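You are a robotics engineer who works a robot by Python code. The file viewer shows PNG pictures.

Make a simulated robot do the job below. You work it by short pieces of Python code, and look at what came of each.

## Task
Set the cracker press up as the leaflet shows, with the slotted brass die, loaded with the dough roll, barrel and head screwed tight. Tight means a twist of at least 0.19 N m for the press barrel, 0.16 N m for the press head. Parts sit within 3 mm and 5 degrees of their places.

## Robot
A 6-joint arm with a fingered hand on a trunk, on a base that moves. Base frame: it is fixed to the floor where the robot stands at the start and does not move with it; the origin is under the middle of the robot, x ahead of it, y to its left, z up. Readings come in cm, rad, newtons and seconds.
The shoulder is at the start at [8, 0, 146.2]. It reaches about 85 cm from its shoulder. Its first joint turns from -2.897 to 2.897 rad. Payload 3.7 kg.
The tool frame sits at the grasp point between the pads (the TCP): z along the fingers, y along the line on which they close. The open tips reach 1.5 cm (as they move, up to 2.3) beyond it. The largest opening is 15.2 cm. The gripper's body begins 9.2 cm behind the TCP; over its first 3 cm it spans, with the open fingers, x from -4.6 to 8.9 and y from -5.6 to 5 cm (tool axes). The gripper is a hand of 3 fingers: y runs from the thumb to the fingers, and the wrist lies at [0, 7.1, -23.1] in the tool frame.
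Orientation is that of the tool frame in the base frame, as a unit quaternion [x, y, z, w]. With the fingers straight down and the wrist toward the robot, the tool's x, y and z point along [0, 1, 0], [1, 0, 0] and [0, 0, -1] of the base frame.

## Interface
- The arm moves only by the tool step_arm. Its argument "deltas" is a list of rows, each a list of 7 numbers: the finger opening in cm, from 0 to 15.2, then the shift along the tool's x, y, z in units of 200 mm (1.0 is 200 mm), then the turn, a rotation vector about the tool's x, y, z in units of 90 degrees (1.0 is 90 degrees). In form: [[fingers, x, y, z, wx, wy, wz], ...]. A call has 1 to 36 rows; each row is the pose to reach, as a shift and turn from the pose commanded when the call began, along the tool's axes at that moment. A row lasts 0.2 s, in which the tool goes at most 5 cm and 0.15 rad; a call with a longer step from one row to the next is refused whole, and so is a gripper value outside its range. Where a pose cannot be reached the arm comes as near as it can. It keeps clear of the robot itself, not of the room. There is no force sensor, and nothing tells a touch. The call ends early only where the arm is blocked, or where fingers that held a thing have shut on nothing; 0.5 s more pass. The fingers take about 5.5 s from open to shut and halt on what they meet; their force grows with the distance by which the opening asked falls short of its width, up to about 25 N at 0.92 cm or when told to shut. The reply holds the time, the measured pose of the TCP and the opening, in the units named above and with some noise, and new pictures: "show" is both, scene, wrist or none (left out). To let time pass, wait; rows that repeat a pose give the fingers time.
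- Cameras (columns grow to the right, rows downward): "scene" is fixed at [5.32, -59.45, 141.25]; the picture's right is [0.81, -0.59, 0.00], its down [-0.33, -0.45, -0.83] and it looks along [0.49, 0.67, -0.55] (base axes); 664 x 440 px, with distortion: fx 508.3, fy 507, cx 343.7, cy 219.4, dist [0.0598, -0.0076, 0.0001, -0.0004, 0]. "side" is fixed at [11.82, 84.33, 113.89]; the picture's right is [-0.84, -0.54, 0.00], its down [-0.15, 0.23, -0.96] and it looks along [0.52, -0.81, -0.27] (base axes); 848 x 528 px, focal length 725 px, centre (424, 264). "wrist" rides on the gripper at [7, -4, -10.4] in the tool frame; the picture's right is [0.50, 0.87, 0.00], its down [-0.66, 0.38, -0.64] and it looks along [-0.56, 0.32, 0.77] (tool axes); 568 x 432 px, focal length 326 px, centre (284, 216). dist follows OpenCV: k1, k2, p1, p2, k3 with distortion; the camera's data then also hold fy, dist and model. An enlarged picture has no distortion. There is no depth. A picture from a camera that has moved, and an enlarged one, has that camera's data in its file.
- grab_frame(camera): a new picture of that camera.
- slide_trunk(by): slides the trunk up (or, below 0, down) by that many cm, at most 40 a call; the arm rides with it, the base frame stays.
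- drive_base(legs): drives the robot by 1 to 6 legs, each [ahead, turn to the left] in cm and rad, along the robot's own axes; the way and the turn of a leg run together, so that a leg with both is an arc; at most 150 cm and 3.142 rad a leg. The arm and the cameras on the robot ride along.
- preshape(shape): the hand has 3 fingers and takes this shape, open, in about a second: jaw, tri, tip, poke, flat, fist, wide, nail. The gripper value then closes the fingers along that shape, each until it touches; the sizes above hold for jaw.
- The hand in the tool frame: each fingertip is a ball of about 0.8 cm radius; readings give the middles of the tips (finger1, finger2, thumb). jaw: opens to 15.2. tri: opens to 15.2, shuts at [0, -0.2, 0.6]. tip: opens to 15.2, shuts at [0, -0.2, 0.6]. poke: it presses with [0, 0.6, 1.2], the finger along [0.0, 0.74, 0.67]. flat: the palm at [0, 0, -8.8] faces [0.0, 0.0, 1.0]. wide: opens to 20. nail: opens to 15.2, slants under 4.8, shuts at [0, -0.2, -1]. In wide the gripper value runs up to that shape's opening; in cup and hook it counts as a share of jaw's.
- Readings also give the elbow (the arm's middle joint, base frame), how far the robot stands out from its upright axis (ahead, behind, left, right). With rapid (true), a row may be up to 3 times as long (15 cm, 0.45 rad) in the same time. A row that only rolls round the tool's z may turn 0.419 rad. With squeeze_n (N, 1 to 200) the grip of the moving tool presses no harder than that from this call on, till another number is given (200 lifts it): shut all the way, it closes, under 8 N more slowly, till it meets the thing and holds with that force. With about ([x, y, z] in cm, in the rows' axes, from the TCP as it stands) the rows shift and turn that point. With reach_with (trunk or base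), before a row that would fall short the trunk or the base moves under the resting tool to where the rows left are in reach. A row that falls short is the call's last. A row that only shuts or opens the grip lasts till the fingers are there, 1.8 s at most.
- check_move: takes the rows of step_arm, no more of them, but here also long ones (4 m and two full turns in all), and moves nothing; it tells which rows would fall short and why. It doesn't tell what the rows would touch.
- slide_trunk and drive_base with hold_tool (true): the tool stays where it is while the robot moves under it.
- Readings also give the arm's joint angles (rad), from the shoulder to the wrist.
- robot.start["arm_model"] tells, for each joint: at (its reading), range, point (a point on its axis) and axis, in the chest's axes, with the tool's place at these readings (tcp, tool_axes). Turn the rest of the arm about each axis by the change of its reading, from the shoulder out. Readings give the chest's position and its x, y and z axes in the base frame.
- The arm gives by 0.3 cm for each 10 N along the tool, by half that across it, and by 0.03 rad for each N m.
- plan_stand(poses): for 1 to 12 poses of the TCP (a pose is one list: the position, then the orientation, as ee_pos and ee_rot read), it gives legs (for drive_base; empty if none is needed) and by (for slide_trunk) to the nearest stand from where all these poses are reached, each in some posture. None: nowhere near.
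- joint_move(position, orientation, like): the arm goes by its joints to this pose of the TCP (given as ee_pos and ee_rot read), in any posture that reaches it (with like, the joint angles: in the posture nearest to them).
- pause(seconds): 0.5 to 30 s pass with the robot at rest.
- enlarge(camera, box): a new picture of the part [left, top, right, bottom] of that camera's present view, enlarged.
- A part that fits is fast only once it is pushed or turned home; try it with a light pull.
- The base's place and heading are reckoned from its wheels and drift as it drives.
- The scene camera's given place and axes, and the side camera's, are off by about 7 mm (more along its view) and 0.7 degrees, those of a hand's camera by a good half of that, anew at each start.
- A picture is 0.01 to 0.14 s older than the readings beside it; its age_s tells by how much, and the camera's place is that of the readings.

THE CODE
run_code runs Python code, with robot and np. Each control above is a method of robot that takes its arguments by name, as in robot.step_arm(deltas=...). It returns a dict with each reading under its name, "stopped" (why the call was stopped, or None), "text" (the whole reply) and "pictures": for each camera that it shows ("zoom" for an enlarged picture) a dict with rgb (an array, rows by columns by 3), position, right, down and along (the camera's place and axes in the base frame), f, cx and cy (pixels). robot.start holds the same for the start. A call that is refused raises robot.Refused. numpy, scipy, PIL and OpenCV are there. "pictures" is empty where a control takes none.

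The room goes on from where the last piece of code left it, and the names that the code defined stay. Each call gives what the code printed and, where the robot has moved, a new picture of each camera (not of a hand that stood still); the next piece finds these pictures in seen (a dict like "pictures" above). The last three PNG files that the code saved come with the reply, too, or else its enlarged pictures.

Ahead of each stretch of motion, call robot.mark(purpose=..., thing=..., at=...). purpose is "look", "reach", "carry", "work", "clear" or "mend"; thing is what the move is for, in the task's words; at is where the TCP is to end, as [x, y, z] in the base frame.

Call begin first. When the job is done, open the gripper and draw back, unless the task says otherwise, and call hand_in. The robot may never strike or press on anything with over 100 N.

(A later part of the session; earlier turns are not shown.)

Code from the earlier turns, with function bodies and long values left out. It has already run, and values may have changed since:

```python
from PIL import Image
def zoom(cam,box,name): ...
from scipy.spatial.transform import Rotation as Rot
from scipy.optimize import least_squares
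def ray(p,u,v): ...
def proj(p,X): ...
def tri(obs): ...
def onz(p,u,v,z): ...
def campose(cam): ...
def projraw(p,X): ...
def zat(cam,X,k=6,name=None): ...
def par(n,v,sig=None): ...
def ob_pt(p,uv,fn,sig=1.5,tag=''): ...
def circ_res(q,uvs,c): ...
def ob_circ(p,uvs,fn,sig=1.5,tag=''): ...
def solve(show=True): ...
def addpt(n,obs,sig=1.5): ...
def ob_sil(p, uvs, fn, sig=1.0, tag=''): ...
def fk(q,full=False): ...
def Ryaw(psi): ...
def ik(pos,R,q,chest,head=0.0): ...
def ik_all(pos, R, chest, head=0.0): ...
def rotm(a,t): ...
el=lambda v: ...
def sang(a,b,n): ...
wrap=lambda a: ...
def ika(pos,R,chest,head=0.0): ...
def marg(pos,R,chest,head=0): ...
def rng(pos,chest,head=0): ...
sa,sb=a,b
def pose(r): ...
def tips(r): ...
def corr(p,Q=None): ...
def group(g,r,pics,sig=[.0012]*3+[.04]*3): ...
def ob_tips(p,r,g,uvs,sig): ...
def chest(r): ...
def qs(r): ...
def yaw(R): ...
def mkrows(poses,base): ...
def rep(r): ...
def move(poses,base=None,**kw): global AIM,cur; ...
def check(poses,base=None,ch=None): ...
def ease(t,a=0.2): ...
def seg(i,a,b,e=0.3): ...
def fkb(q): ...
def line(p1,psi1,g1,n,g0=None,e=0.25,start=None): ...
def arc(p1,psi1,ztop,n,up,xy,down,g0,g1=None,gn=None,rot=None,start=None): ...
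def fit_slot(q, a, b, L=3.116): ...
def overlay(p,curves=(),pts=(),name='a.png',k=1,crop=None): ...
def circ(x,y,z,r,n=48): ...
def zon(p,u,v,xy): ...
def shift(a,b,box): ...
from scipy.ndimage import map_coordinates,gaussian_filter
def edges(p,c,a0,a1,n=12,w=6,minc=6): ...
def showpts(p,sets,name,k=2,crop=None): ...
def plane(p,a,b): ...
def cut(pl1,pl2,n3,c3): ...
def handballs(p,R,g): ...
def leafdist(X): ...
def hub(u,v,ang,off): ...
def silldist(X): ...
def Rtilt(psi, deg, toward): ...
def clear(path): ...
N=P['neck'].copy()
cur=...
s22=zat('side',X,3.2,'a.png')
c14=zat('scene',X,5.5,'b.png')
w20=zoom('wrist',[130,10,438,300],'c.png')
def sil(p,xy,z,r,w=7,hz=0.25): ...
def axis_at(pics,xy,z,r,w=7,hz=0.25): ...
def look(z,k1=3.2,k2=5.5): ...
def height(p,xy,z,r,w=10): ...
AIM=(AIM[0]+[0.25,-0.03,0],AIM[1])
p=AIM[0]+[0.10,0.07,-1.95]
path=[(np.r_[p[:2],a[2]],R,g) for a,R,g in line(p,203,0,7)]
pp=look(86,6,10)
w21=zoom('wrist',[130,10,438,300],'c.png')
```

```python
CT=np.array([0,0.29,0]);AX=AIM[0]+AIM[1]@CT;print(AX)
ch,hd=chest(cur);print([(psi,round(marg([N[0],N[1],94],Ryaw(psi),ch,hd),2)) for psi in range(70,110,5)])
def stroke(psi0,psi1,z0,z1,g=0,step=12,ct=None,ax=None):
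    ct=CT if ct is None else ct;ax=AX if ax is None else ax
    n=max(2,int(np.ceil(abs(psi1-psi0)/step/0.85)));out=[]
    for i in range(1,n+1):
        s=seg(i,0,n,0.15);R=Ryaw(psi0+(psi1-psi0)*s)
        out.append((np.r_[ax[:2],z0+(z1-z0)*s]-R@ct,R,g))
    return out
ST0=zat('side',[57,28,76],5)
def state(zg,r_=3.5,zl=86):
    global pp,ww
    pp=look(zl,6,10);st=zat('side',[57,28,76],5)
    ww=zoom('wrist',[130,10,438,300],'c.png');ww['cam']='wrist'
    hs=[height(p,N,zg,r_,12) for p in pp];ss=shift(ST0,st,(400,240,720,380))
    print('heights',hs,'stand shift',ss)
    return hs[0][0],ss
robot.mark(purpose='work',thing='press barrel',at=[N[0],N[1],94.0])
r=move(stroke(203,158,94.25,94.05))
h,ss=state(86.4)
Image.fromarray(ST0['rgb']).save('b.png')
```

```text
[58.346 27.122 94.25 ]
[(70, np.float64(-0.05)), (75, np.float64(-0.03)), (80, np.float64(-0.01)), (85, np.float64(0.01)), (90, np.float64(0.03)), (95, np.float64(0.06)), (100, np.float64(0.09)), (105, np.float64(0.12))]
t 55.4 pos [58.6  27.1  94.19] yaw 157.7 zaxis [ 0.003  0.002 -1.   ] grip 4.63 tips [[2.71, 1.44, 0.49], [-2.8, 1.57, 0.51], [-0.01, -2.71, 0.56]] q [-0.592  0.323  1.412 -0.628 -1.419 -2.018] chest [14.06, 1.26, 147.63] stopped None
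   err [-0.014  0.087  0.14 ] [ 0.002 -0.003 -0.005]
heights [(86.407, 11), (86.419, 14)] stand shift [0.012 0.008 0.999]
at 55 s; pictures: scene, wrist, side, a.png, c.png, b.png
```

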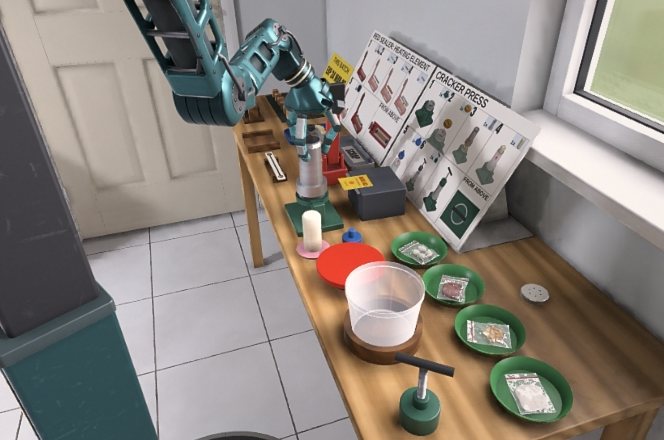

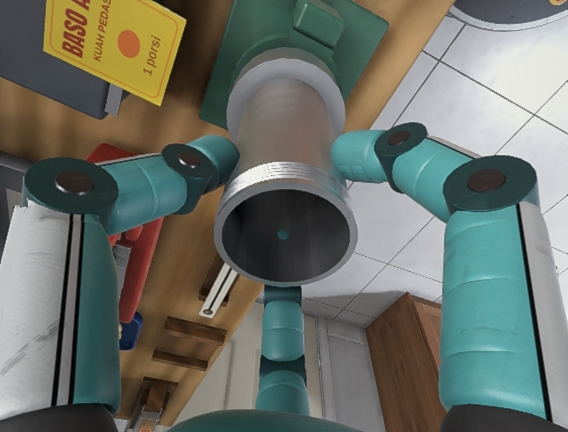

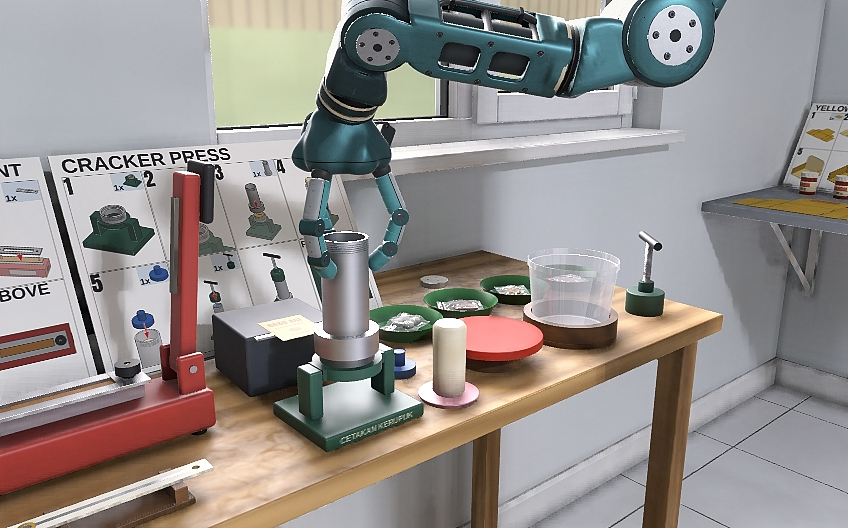

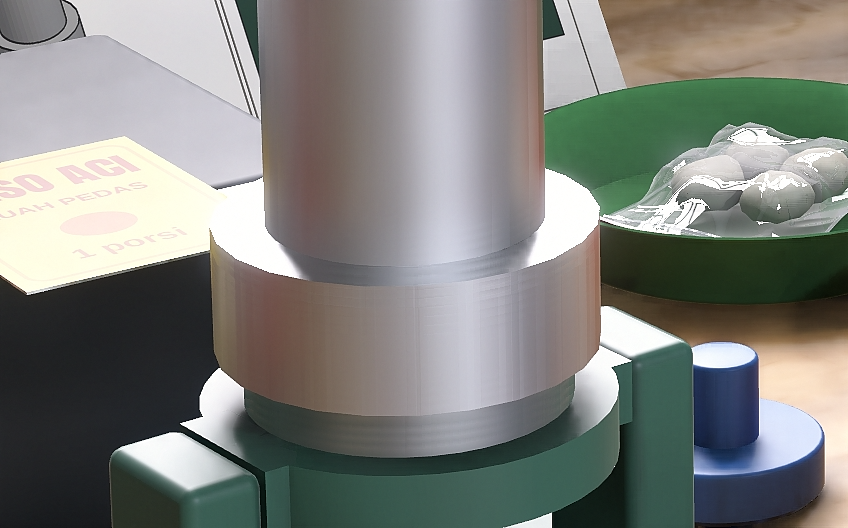

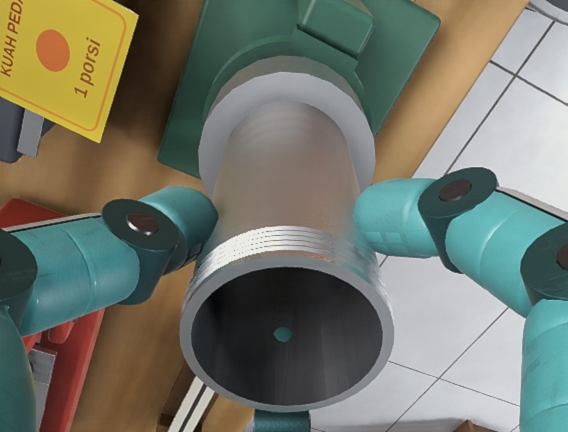

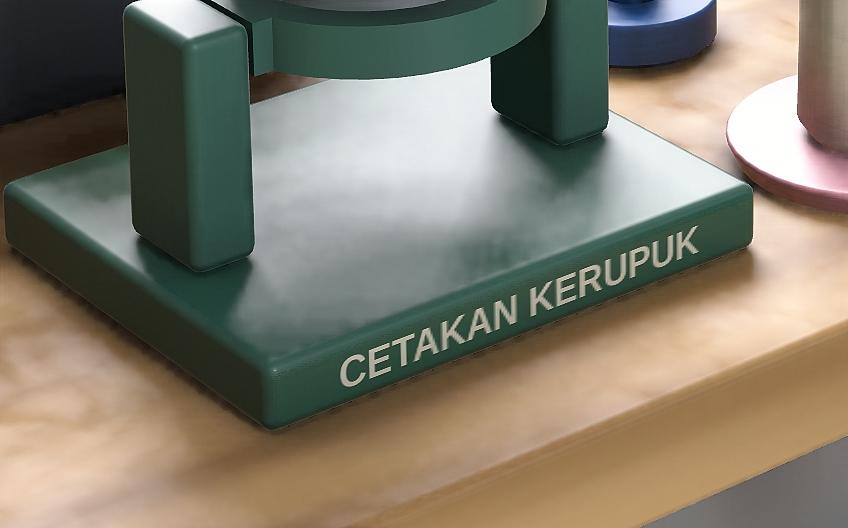

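```python
w_prev=ww
r=move(stroke(158,92,94.05,94.02))
h,ss=state(86.37)
print(shift(w_prev,ww,(200,225,380,410)))
for z in (90,91,92,93,94): print(z,[(psi,round(float(marg([N[0],N[1],z],Ryaw(psi),ch,hd)),2)) for psi in range(50,100,5)])
```

```text
t 57.3 pos [58.35 26.9  94.17] yaw 91.7 zaxis [ 0.008 -0.002 -1.   ] grip 4.63 tips [[2.74, 1.65, 0.53], [-2.8, 1.57, 0.51], [0.0, -2.72, 0.49]] q [-0.572  0.588  0.963 -0.574 -1.972 -0.993] chest [14.02, 1.28, 147.73] stopped None
   err [-0.006  0.068  0.15 ] [-0.002 -0.008 -0.005]
heights [(86.371, 13), (86.384, 15)] stand shift [0.018 0.006 0.999]
[2.829 1.078 0.709]
90 [(50, -9.0), (55, -9.0), (60, -9.0), (65, -9.0), (70, -0.13), (75, 0.02), (80, 0.1), (85, 0.17), (90, 0.21), (95, 0.23)]
91 [(50, -9.0), (55, -9.0), (60, -0.06), (65, 0.03), (70, 0.1), (75, 0.13), (80, 0.14), (85, 0.15), (90, 0.16), (95, 0.18)]
92 [(50, 0.03), (55, 0.06), (60, 0.06), (65, 0.06), (70, 0.06), (75, 0.07), (80, 0.08), (85, 0.09), (90, 0.11), (95, 0.14)]
93 [(50, -0.01), (55, -0.01), (60, -0.01), (65, -0.01), (70, 0.0), (75, 0.01), (80, 0.03), (85, 0.05), (90, 0.07), (95, 0.1)]
94 [(50, -0.08), (55, -0.07), (60, -0.07), (65, -0.06), (70, -0.05), (75, -0.03), (80, -0.01), (85, 0.01), (90, 0.03), (95, 0.06)]
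at 57 s; pictures: scene, wrist, side, a.png, b.png, c.png
```

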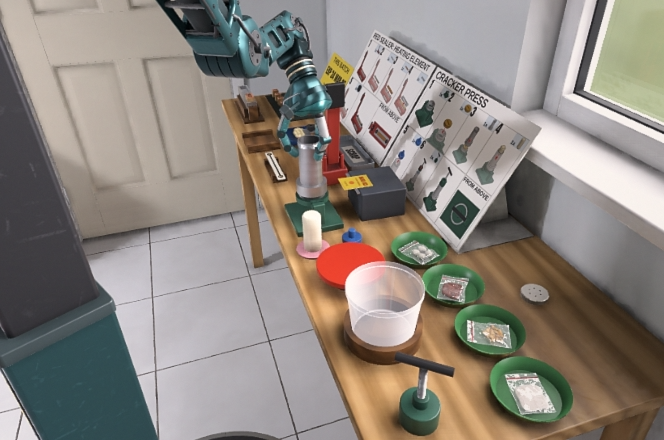

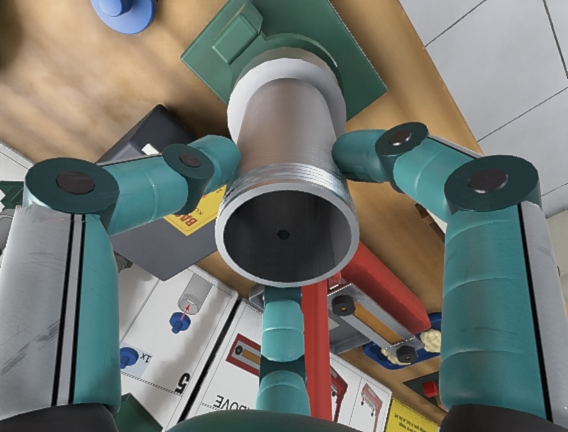

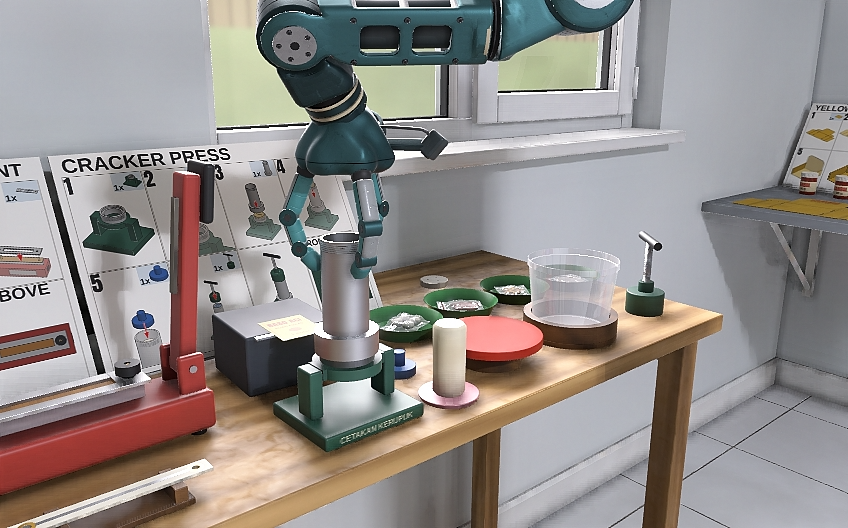

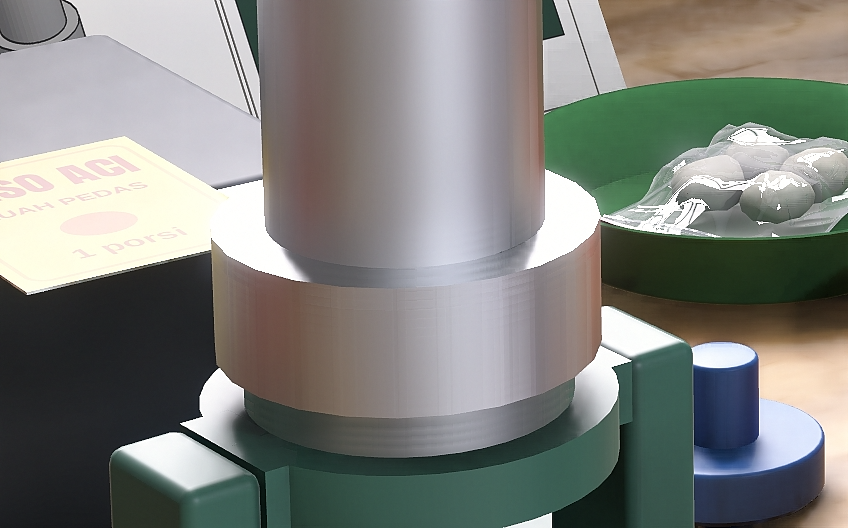

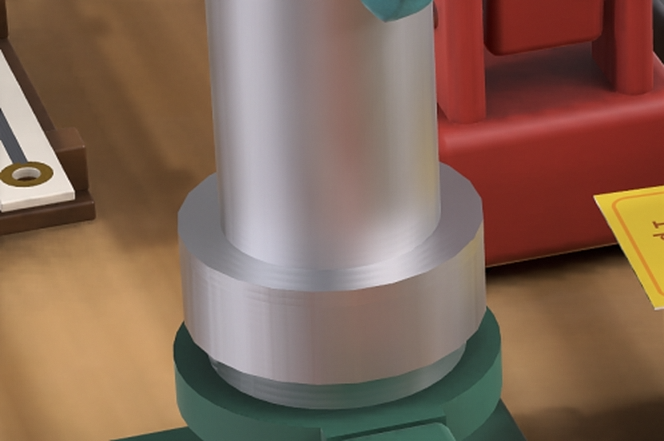

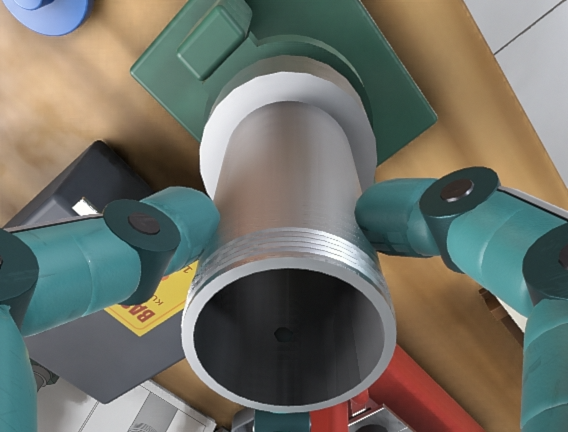

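```python
AX=np.array([58.37,27.15,0])
def regrip(psi0,psi1,z1,sq,gopen=6.6,gnear=5.6,step=20):
    p0,Rb=AIM
    path=[(p0,Rb,gnear),(p0,Rb,gopen)]
    st=stroke(psi0,psi1,p0[2],z1,gopen,step,ct=np.zeros(3))
    path+=st;pl=st[-1]
    path+=[(pl[0],pl[1],gnear),(pl[0],pl[1],0),(pl[0],pl[1],0)]
    return move(path,squeeze_n=sq)
robot.mark(purpose='work',thing='press barrel',at=[N[0],N[1],92.0])
r=regrip(92,203,92.05,8)
h,ss=state(86.37)
print(pose(cur)[1].T@(np.r_[N[:2],92]-pose(cur)[0]))
check(stroke(203,-57,92.05,91.9,ct=np.zeros(3)))
print('handle',tri([(corr(sa),390,25),(corr(sb),314,32)]),tri([(corr(sa),388,130),(corr(sb),315,122)]))
```

```text
Traceback (most recent call last):
  File "code49", line 11, in <module>
    r=regrip(92,203,92.05,8)
  File "code49", line 9, in regrip
    return move(path,squeeze_n=sq)
  File "code20", line 16, in move
    r=robot.step_arm(deltas=mkrows(poses,base),**kw)
Refused: row 3 steps farther than a row can; nothing moved
at 57 s; pictures: scene, wrist, side
```

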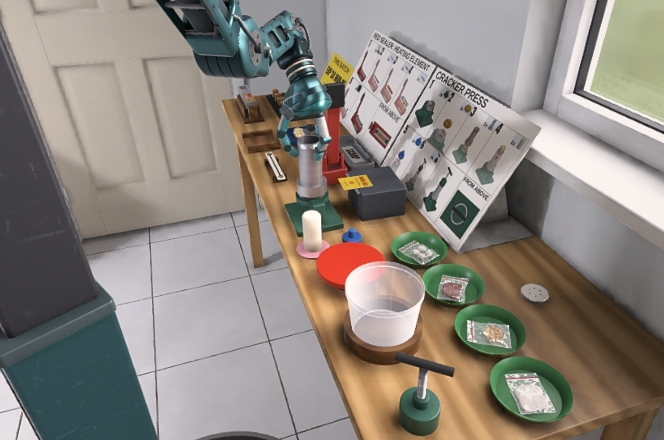

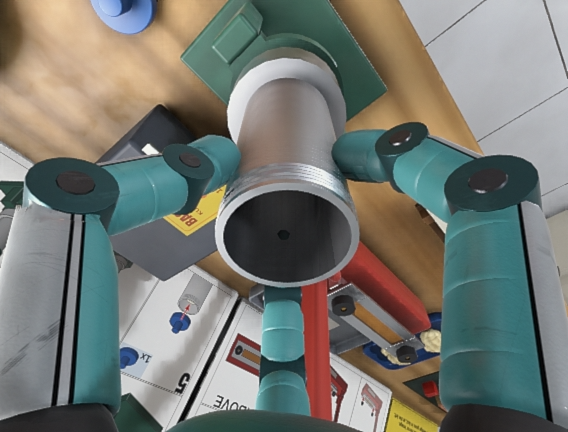

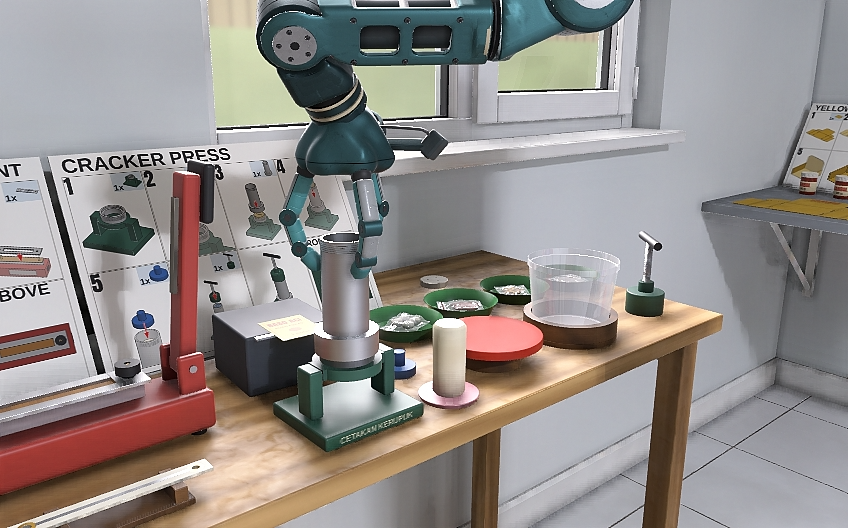

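```python
r=regrip(92,203,92.05,8,step=8.4)
h,ss=state(86.37)
print(pose(cur)[1].T@(np.r_[N[:2],92]-pose(cur)[0]))
check(stroke(203,30,92.05,91.95,ct=np.zeros(3)))
print([(psi,round(float(marg([N[0],N[1],91.95],Ryaw(psi),ch,hd)),2)) for psi in range(-70,70,10)])
print('handle',tri([(corr(sa),390,25),(corr(sb),314,32)]),tri([(corr(sa),388,130),(corr(sb),315,122)]))
```

```text
t 63.7 pos [58.46 27.08 92.08] yaw 202.8 zaxis [-0.002  0.001 -1.   ] grip 4.41 tips [[2.48, 1.57, 0.51], [-2.71, 1.57, 0.58], [0.03, -3.06, 0.59]] q [-0.485  0.216  1.485 -0.173 -1.025 -2.871] chest [14.12, 1.27, 147.66] stopped None
   err [ 0.09 -0.07  0.03] [ 0.001  0.002 -0.003]
heights [(86.372, 13), (86.386, 15)] stand shift [0.022 0.005 0.999]
[-0.09   0.046  0.08 ]
17 rows; max step 0.01 cm 0.209 rad margins [ 0.19  0.35  0.59  0.76  0.65  0.54  0.43  0.32  0.23  0.16  0.1   0.07
  0.06  0.03 -0.04 -0.05 -0.05]
every row is in reach
fingertips at the last pose, as now bent (base frame): [[58.4, 30.0, 91.4], [61.1, 25.6, 91.4], [55.7, 25.6, 91.4]]
[(-70, 0.46), (-60, 0.37), (-50, 0.29), (-40, 0.22), (-30, 0.16), (-20, 0.11), (-10, 0.08), (0, 0.06), (10, 0.06), (20, 0.01), (30, -0.04), (40, -0.04), (50, 0.03), (60, 0.06)]
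handle (array([ 68.316,  35.131, 104.38 ]), [0.12, 0.12]) (array([68.5  , 35.606, 98.481]), [0.02, 0.02])
at 64 s; pictures: scene, wrist, side, a.png, b.png, c.png
```

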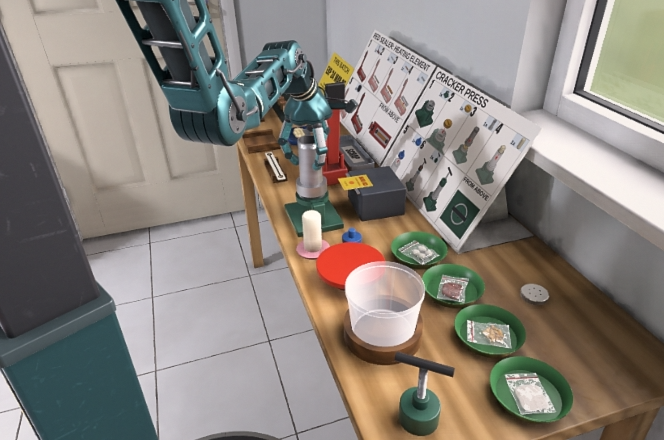

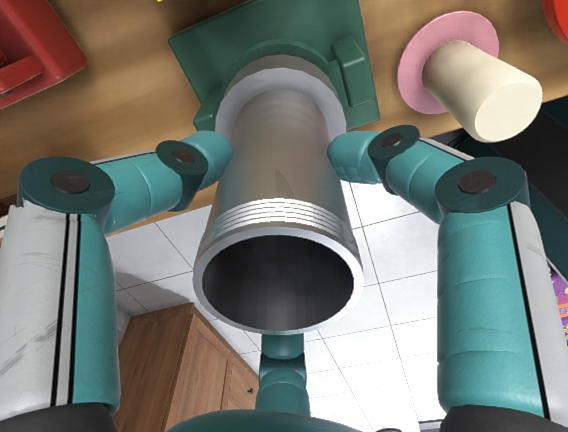

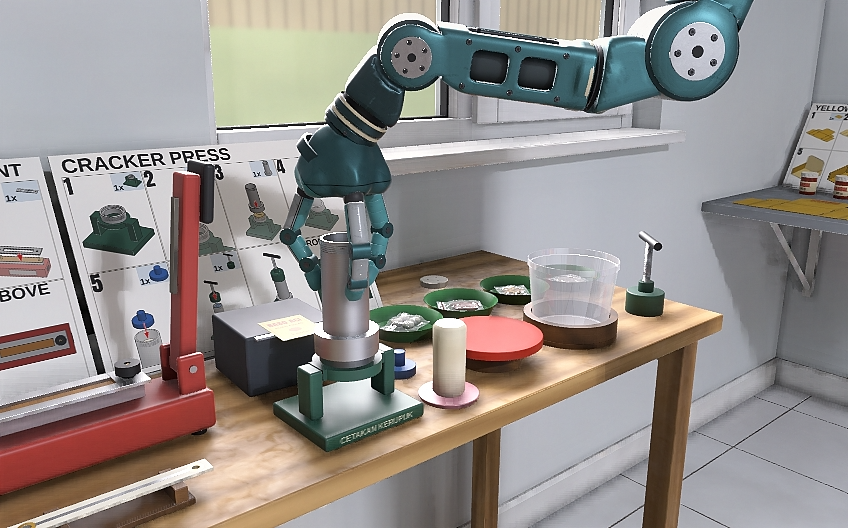

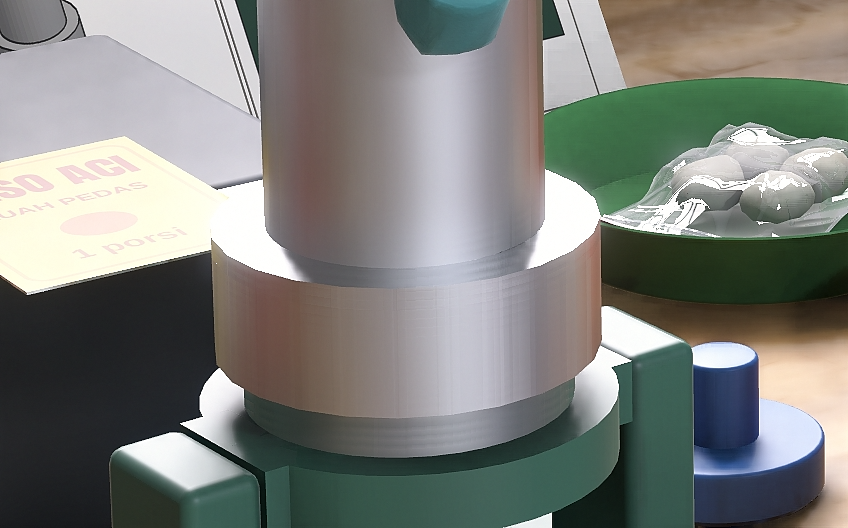

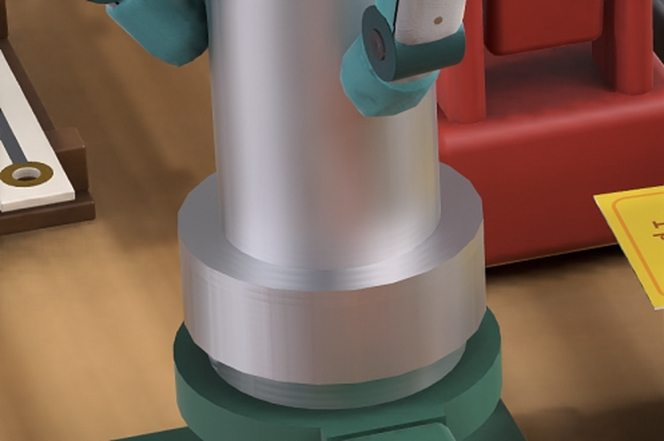

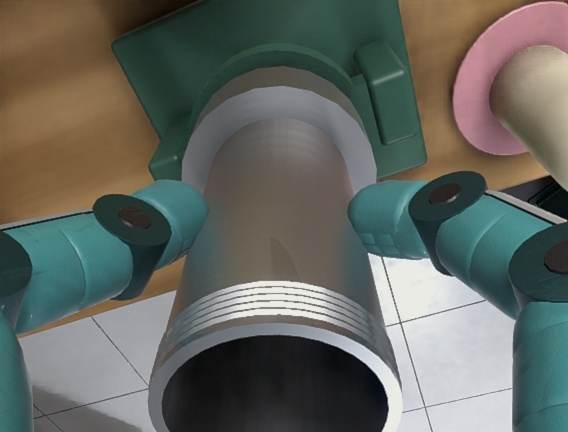

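```python
Z0=np.zeros(3);WS=[ww];HS=[h]
def screw(psis,hfun,pitch=0.2,step=12):
    for a,b in zip(psis,psis[1:]):
        dz=pitch*(a-b)/360
        r=move(stroke(a,b,AIM[0][2],AIM[0][2]-dz,ct=Z0,step=step))
        h,ss=hfun(HS[-1]-dz);WS.append(ww);HS.append(h)
        print('sank',round(HS[-2]-h,3),'of',round(dz,3))
        if r['stopped'] or np.abs(ss[:2]).max()>1.5 or HS[-2]-h<0.6*dz: print('halt at',b);return b
    return b
def strip(ws,name='b.png'):
    ims=[w['rgb'][40:400,90:490] for w in ws]
    while len(ims)%2: ims.append(0*ims[0])
    Image.fromarray(np.vstack([np.hstack(ims[i:i+2]) for i in range(0,len(ims),2)])).save(name)
psi=screw([203,156,109,62],state)
strip(WS[-4:])
```

```text
t 65.5 pos [58.38 27.14 92.03] yaw 156.2 zaxis [-0.001  0.002 -1.   ] grip 4.38 tips [[2.48, 1.57, 0.51], [-2.71, 1.57, 0.58], [0.02, -3.01, 0.56]] q [-0.599  0.328  1.321 -0.644 -1.374 -1.939] chest [14.11, 1.3, 147.66] stopped None
   err [ 0.01  -0.01   0.006] [0.002 0.001 0.003]
heights [(86.345, 12), (86.358, 14)] stand shift [0.019 0.001 0.999]
sank 0.027 of 0.026
t 66.9 pos [58.27 27.08 92.04] yaw 109.0 zaxis [-0.001 -0.006 -1.   ] grip 4.37 tips [[2.48, 1.57, 0.51], [-2.71, 1.57, 0.58], [0.02, -3.01, 0.56]] q [-0.599  0.539  0.967 -0.648 -1.785 -1.208] chest [14.16, 1.21, 147.81] stopped None
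   err [-0.1   -0.07   0.042] [-0.006  0.001  0.   ]
heights [(86.319, 11), (86.334, 15)] stand shift [ 0.01  -0.004  0.999]
sank 0.026 of 0.026
t 68.4 pos [58.28 27.29 92.04] yaw 62.0 zaxis [ 0.003 -0.003 -1.   ] grip 4.36 tips [[2.59, 1.52, 0.61], [-2.65, 1.48, 0.63], [0.02, -3.01, 0.56]] q [-0.518  0.756  0.55  -0.286 -1.944 -0.429] chest [14.18, 1.21, 147.8] stopped None
   err [-0.09   0.14   0.068] [-0.003 -0.003 -0.   ]
heights [(86.295, 13), (86.308, 15)] stand shift [ 0.005 -0.012  0.999]
sank 0.024 of 0.026
at 68 s; pictures: scene, wrist, side, a.png, c.png, b.png
```

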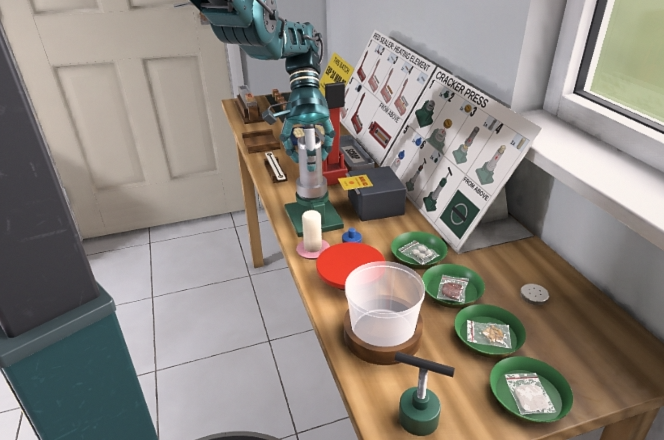

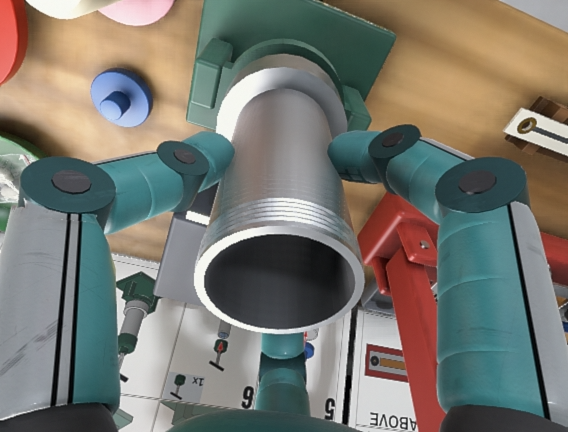

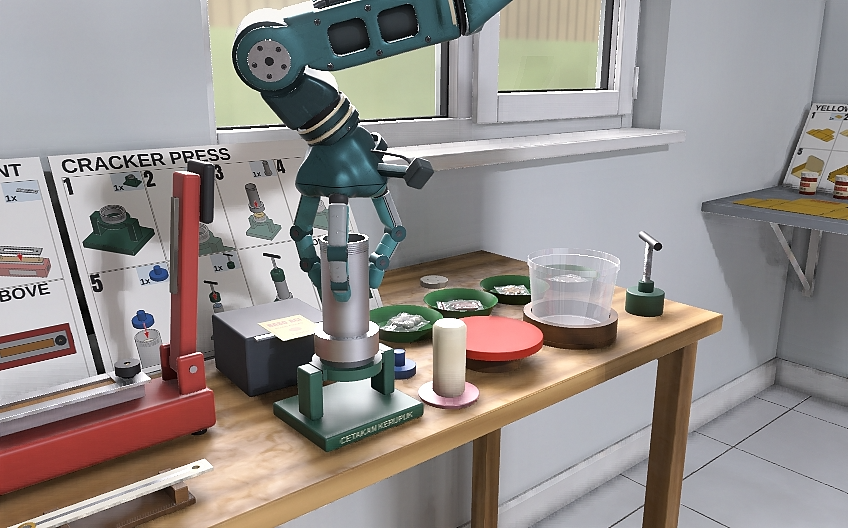

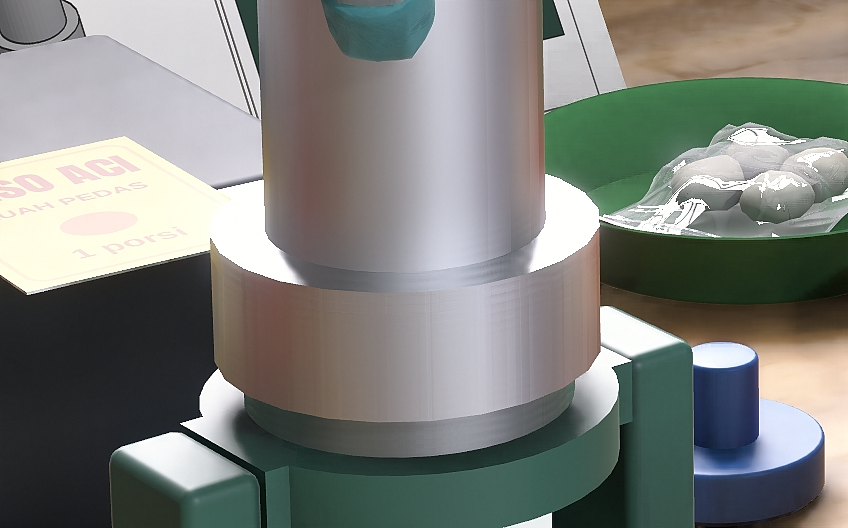

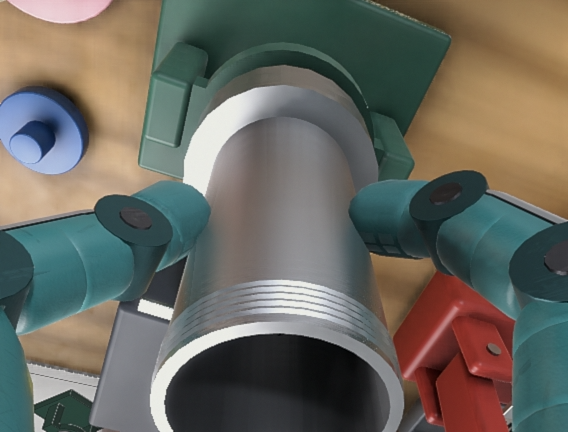

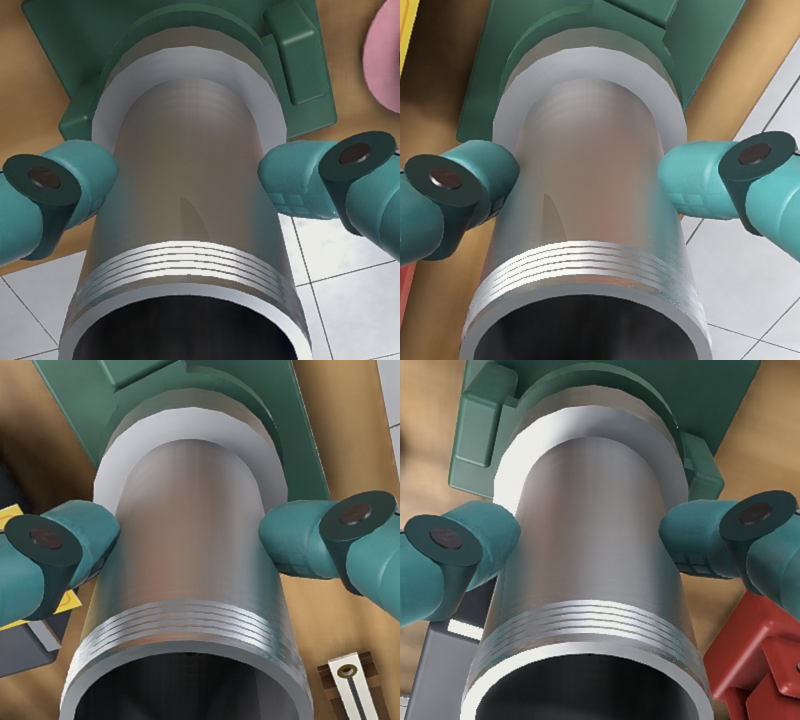

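```python
check(stroke(62,-55,AIM[0][2],AIM[0][2]-0.065,ct=Z0))
psi=screw([62,5,-55],state)
strip(WS[-4:])
```

```text
12 rows; max step 0.01 cm 0.200 rad margins [ 0.07 -0.   -0.08 -0.06  0.03  0.07  0.08  0.12  0.17  0.24  0.31  0.34]
every row is in reach
fingertips at the last pose, as now bent (base frame): [[61.3, 27.4, 91.3], [57.0, 24.3, 91.3], [56.6, 29.6, 91.3]]
t 70.1 pos [58.31 27.26 92.05] yaw 5.1 zaxis [-0.003 -0.003 -1.   ] grip 4.3 tips [[2.59, 1.52, 0.61], [-2.65, 1.48, 0.63], [0.02, -3.01, 0.56]] q [-0.384  0.764  0.534  0.298 -1.934  0.457] chest [14.19, 1.4, 147.73] stopped None
   err [-0.06  0.11  0.11] [-0.003  0.003  0.002]
heights [(86.263, 14), (86.271, 14)] stand shift [ 0.018 -0.013  0.999]
sank 0.032 of 0.032
t 71.8 pos [58.43 27.28 92.05] yaw 305.0 zaxis [-0.001 -0.009 -1.   ] grip 4.29 tips [[2.59, 1.52, 0.61], [-2.65, 1.48, 0.63], [0.02, -3.01, 0.56]] q [-0.295  0.476  1.077  0.686 -1.67   1.431] chest [14.06, 1.29, 147.8] stopped None
   err [0.06  0.13  0.143] [-0.009  0.001  0.   ]
heights [(86.229, 14), (86.239, 14)] stand shift [ 0.037 -0.012  0.999]
sank 0.034 of 0.033
at 72 s; pictures: scene, wrist, side, a.png, c.png, b.png
```

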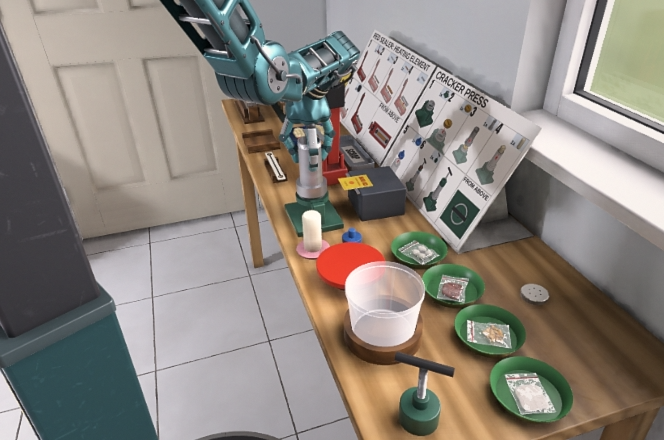

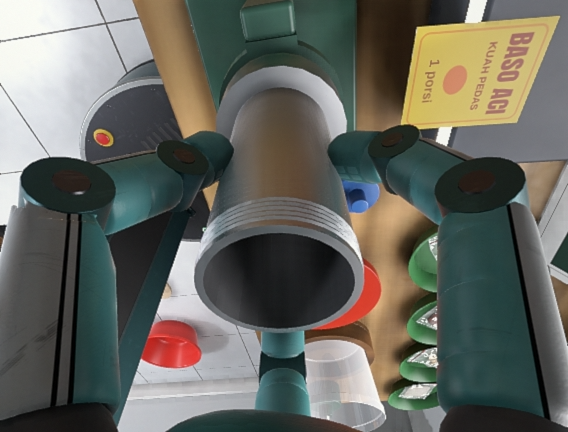

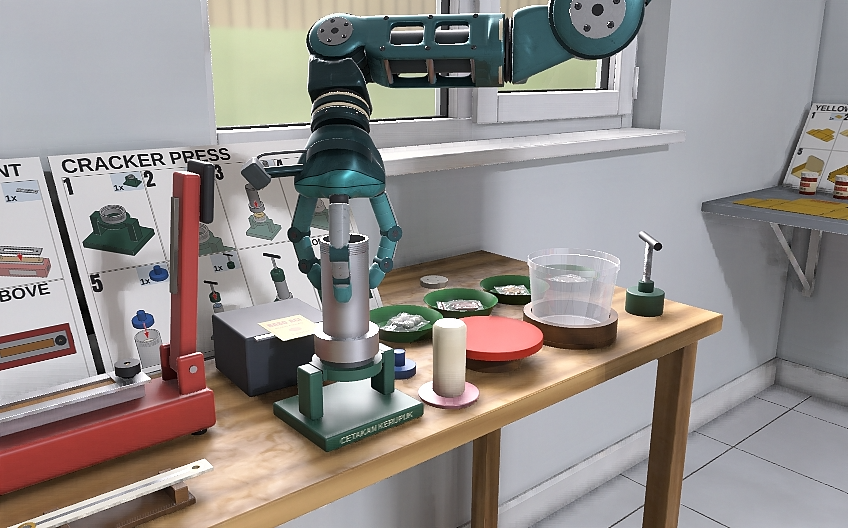

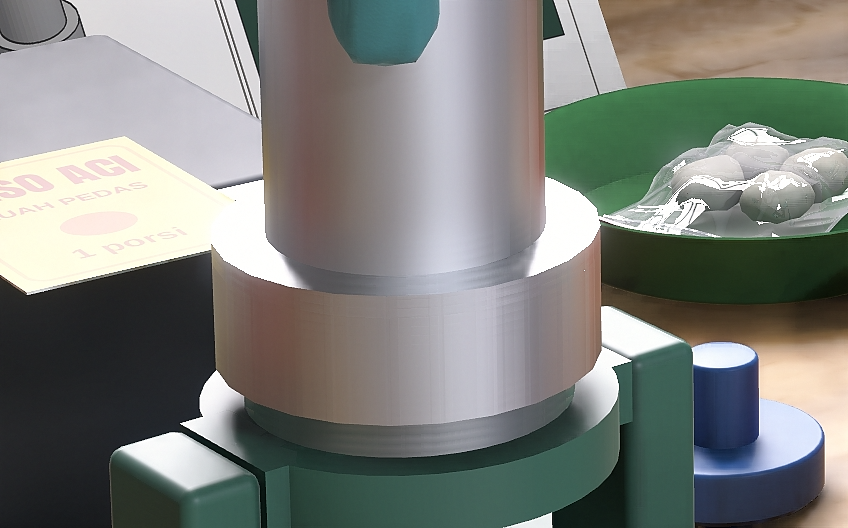

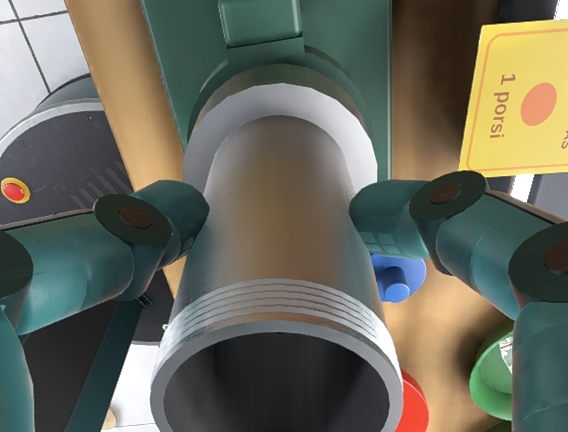

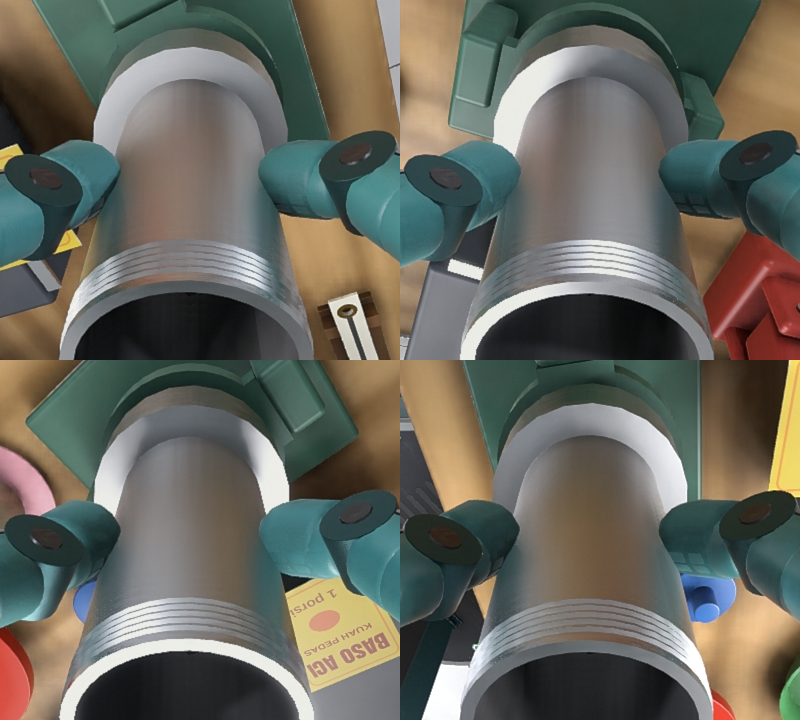

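```python
def mkrows(poses,base):
    p0,Rb=base;rows=[];prev=np.zeros(3)
    for p,R,g in poses:
        v=Rot.from_matrix(Rb.T@R).as_rotvec();n=np.linalg.norm(v)
        if n>1e-6:
            v2=v*(1-2*np.pi/n)
            if np.linalg.norm(v2-prev)<np.linalg.norm(v-prev): v=v2
        prev=v
        rows.append([float(g)]+[float(x) for x in Rb.T@(np.array(p)-p0)/20]+[float(x) for x in v/(np.pi/2)])
    return rows
robot.mark(purpose='work',thing='press barrel',at=[N[0],N[1],91.9])
def regrip(psi0,psi1,z1,sq,gopen=6.6,gnear=5.6,step=17):
    p0,Rb=AIM;p1=np.r_[AX[:2],z1]
    path=[(p0,Rb,gnear),(p1,Rb,gopen)]
    st=stroke(psi0,psi1,z1,z1,gopen,step,ct=np.zeros(3))
    path+=st;pl=st[-1]
    path+=[(pl[0],pl[1],gnear),(pl[0],pl[1],0)]
    return move(path,squeeze_n=sq)
r=regrip(-55,203,92.1,8)
h,ss=state(HS[-1]);WS.append(ww);HS.append(h)
if not r['stopped']:
    psi=screw([203,145,90,40],state)
strip(WS[-4:])
```

```text
t 78.8 pos [58.23 27.15 92.19] yaw 202.8 zaxis [ 0.001 -0.003 -1.   ] grip 5.05 tips [[2.65, 1.53, 0.39], [-2.65, 1.55, 0.48], [0.0, -3.14, 0.43]] q [-0.489  0.218  1.489 -0.18  -1.031 -2.869] chest [14.04, 1.18, 147.78] stopped None
   err [-0.14  0.    0.09] [-0.003 -0.001 -0.003]
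heights [(86.227, 12), (86.239, 14)] stand shift [ 0.036 -0.011  0.999]
t 80.3 pos [58.27 27.07 92.06] yaw 144.8 zaxis [-0.003  0.001 -1.   ] grip 5.04 tips [[2.65, 1.53, 0.39], [-2.65, 1.55, 0.48], [0.0, -3.14, 0.43]] q [-0.607  0.377  1.25  -0.682 -1.485 -1.761] chest [14.0, 1.21, 147.78] stopped None
   err [-0.1   -0.08  -0.008] [ 0.001  0.003 -0.004]
heights [(86.195, 12), (86.207, 14)] stand shift [ 0.032 -0.014  0.999]
sank 0.032 of 0.032
t 81.9 pos [58.25 27.1  92.02] yaw 89.9 zaxis [ 0.002  0.002 -1.   ] grip 5.05 tips [[2.65, 1.53, 0.39], [-2.65, 1.55, 0.48], [0.0, -3.14, 0.43]] q [-0.571  0.627  0.812 -0.532 -1.895 -0.901] chest [13.95, 1.35, 147.82] stopped None
   err [-0.12  -0.05  -0.017] [ 0.002 -0.002 -0.002]
heights [(86.167, 13), (86.175, 15)] stand shift [ 0.038 -0.015  0.999]
sank 0.028 of 0.031
t 83.4 pos [58.41 27.32 92.08] yaw 39.9 zaxis [-0.001 -0.006 -1.   ] grip 5.01 tips [[2.65, 1.53, 0.39], [-2.65, 1.55, 0.48], [0.0, -3.14, 0.43]] q [-0.466  0.864  0.323 -0.059 -1.885 -0.082] chest [13.97, 1.37, 147.82] stopped None
   err [0.04  0.17  0.071] [-0.006  0.001 -0.001]
heights [(86.138, 12), (86.148, 14)] stand shift [ 0.046 -0.021  0.999]
sank 0.029 of 0.028
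at 83 s; pictures: scene, wrist, side, a.png, c.png, b.png
```

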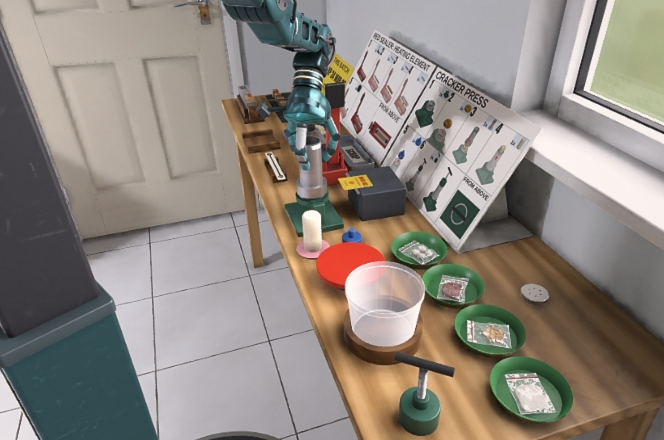

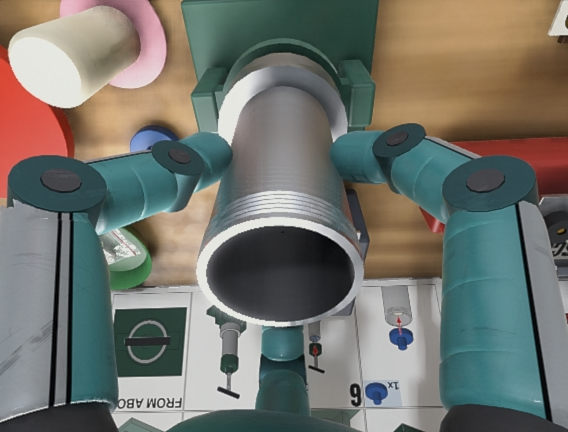

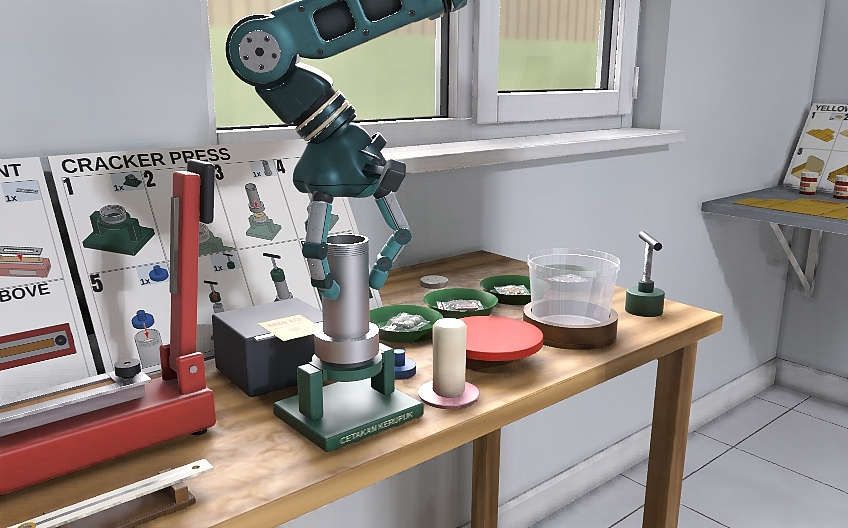

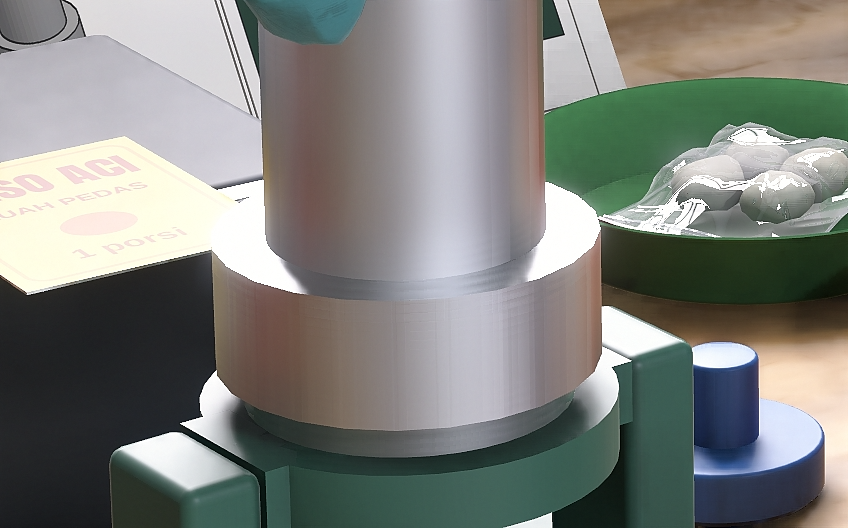

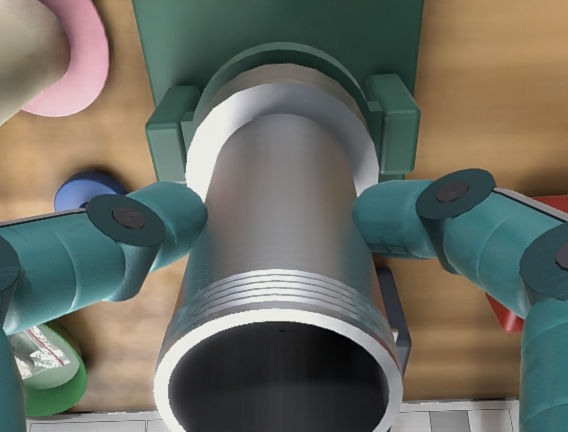

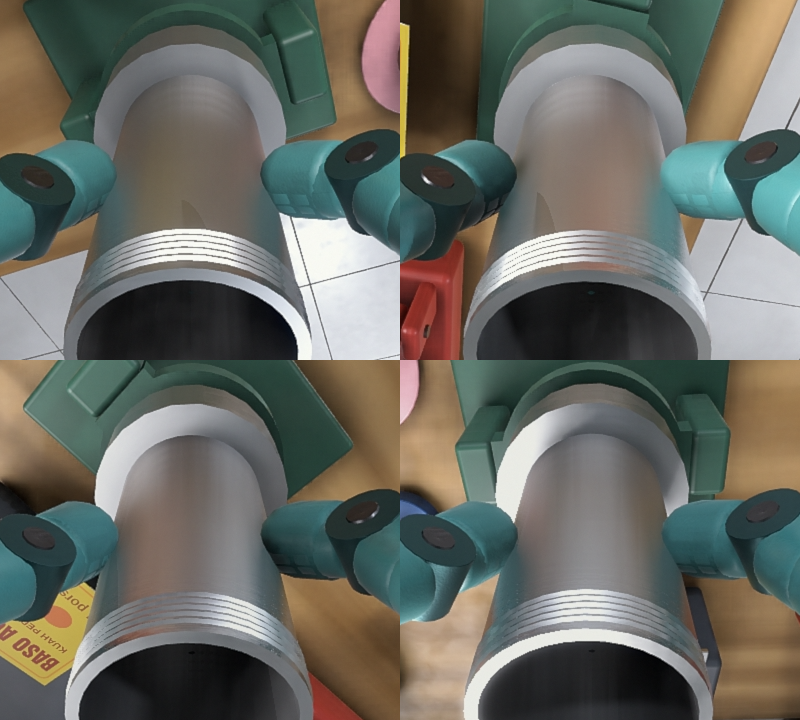

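```python
psi=screw([40,8,-24,-55],state)
strip(WS[-4:])
```

```text
t 84.7 pos [58.44 27.32 92.08] yaw 8.1 zaxis [-0.001 -0.004 -1.   ] grip 5.02 tips [[2.65, 1.53, 0.39], [-2.65, 1.55, 0.48], [0.0, -3.14, 0.43]] q [-0.391  0.771  0.522  0.267 -1.943  0.41 ] chest [14.1, 1.34, 147.79] stopped None
   err [0.07  0.17  0.088] [-0.004  0.001  0.002]
heights [(86.121, 13), (86.13, 14)] stand shift [ 0.066 -0.019  0.999]
sank 0.017 of 0.018
t 86.0 pos [58.46 27.27 92.04] yaw 335.9 zaxis [ 0.003 -0.001 -1.   ] grip 5.06 tips [[2.68, 1.48, 0.45], [-2.69, 1.5, 0.54], [0.0, -3.14, 0.43]] q [-0.326  0.618  0.826  0.552 -1.876  0.946] chest [14.04, 1.22, 147.75] stopped None
   err [0.09  0.12  0.066] [-0.001 -0.003 -0.001]
heights [(86.103, 14), (86.11, 15)] stand shift [ 0.091 -0.012  0.998]
sank 0.018 of 0.018
t 87.4 pos [58.47 27.26 92.08] yaw 305.2 zaxis [-0.003 -0.005 -1.   ] grip 5.03 tips [[2.63, 1.49, 0.45], [-2.58, 1.45, 0.46], [0.0, -3.14, 0.43]] q [-0.293  0.473  1.086  0.688 -1.676  1.433] chest [14.06, 1.25, 147.75] stopped None
   err [0.1   0.11  0.123] [-0.005  0.003  0.003]
heights [(86.086, 12), (86.093, 15)] stand shift [ 0.113 -0.01   0.998]
sank 0.017 of 0.017
at 87 s; pictures: scene, wrist, side, a.png, c.png, b.png
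```

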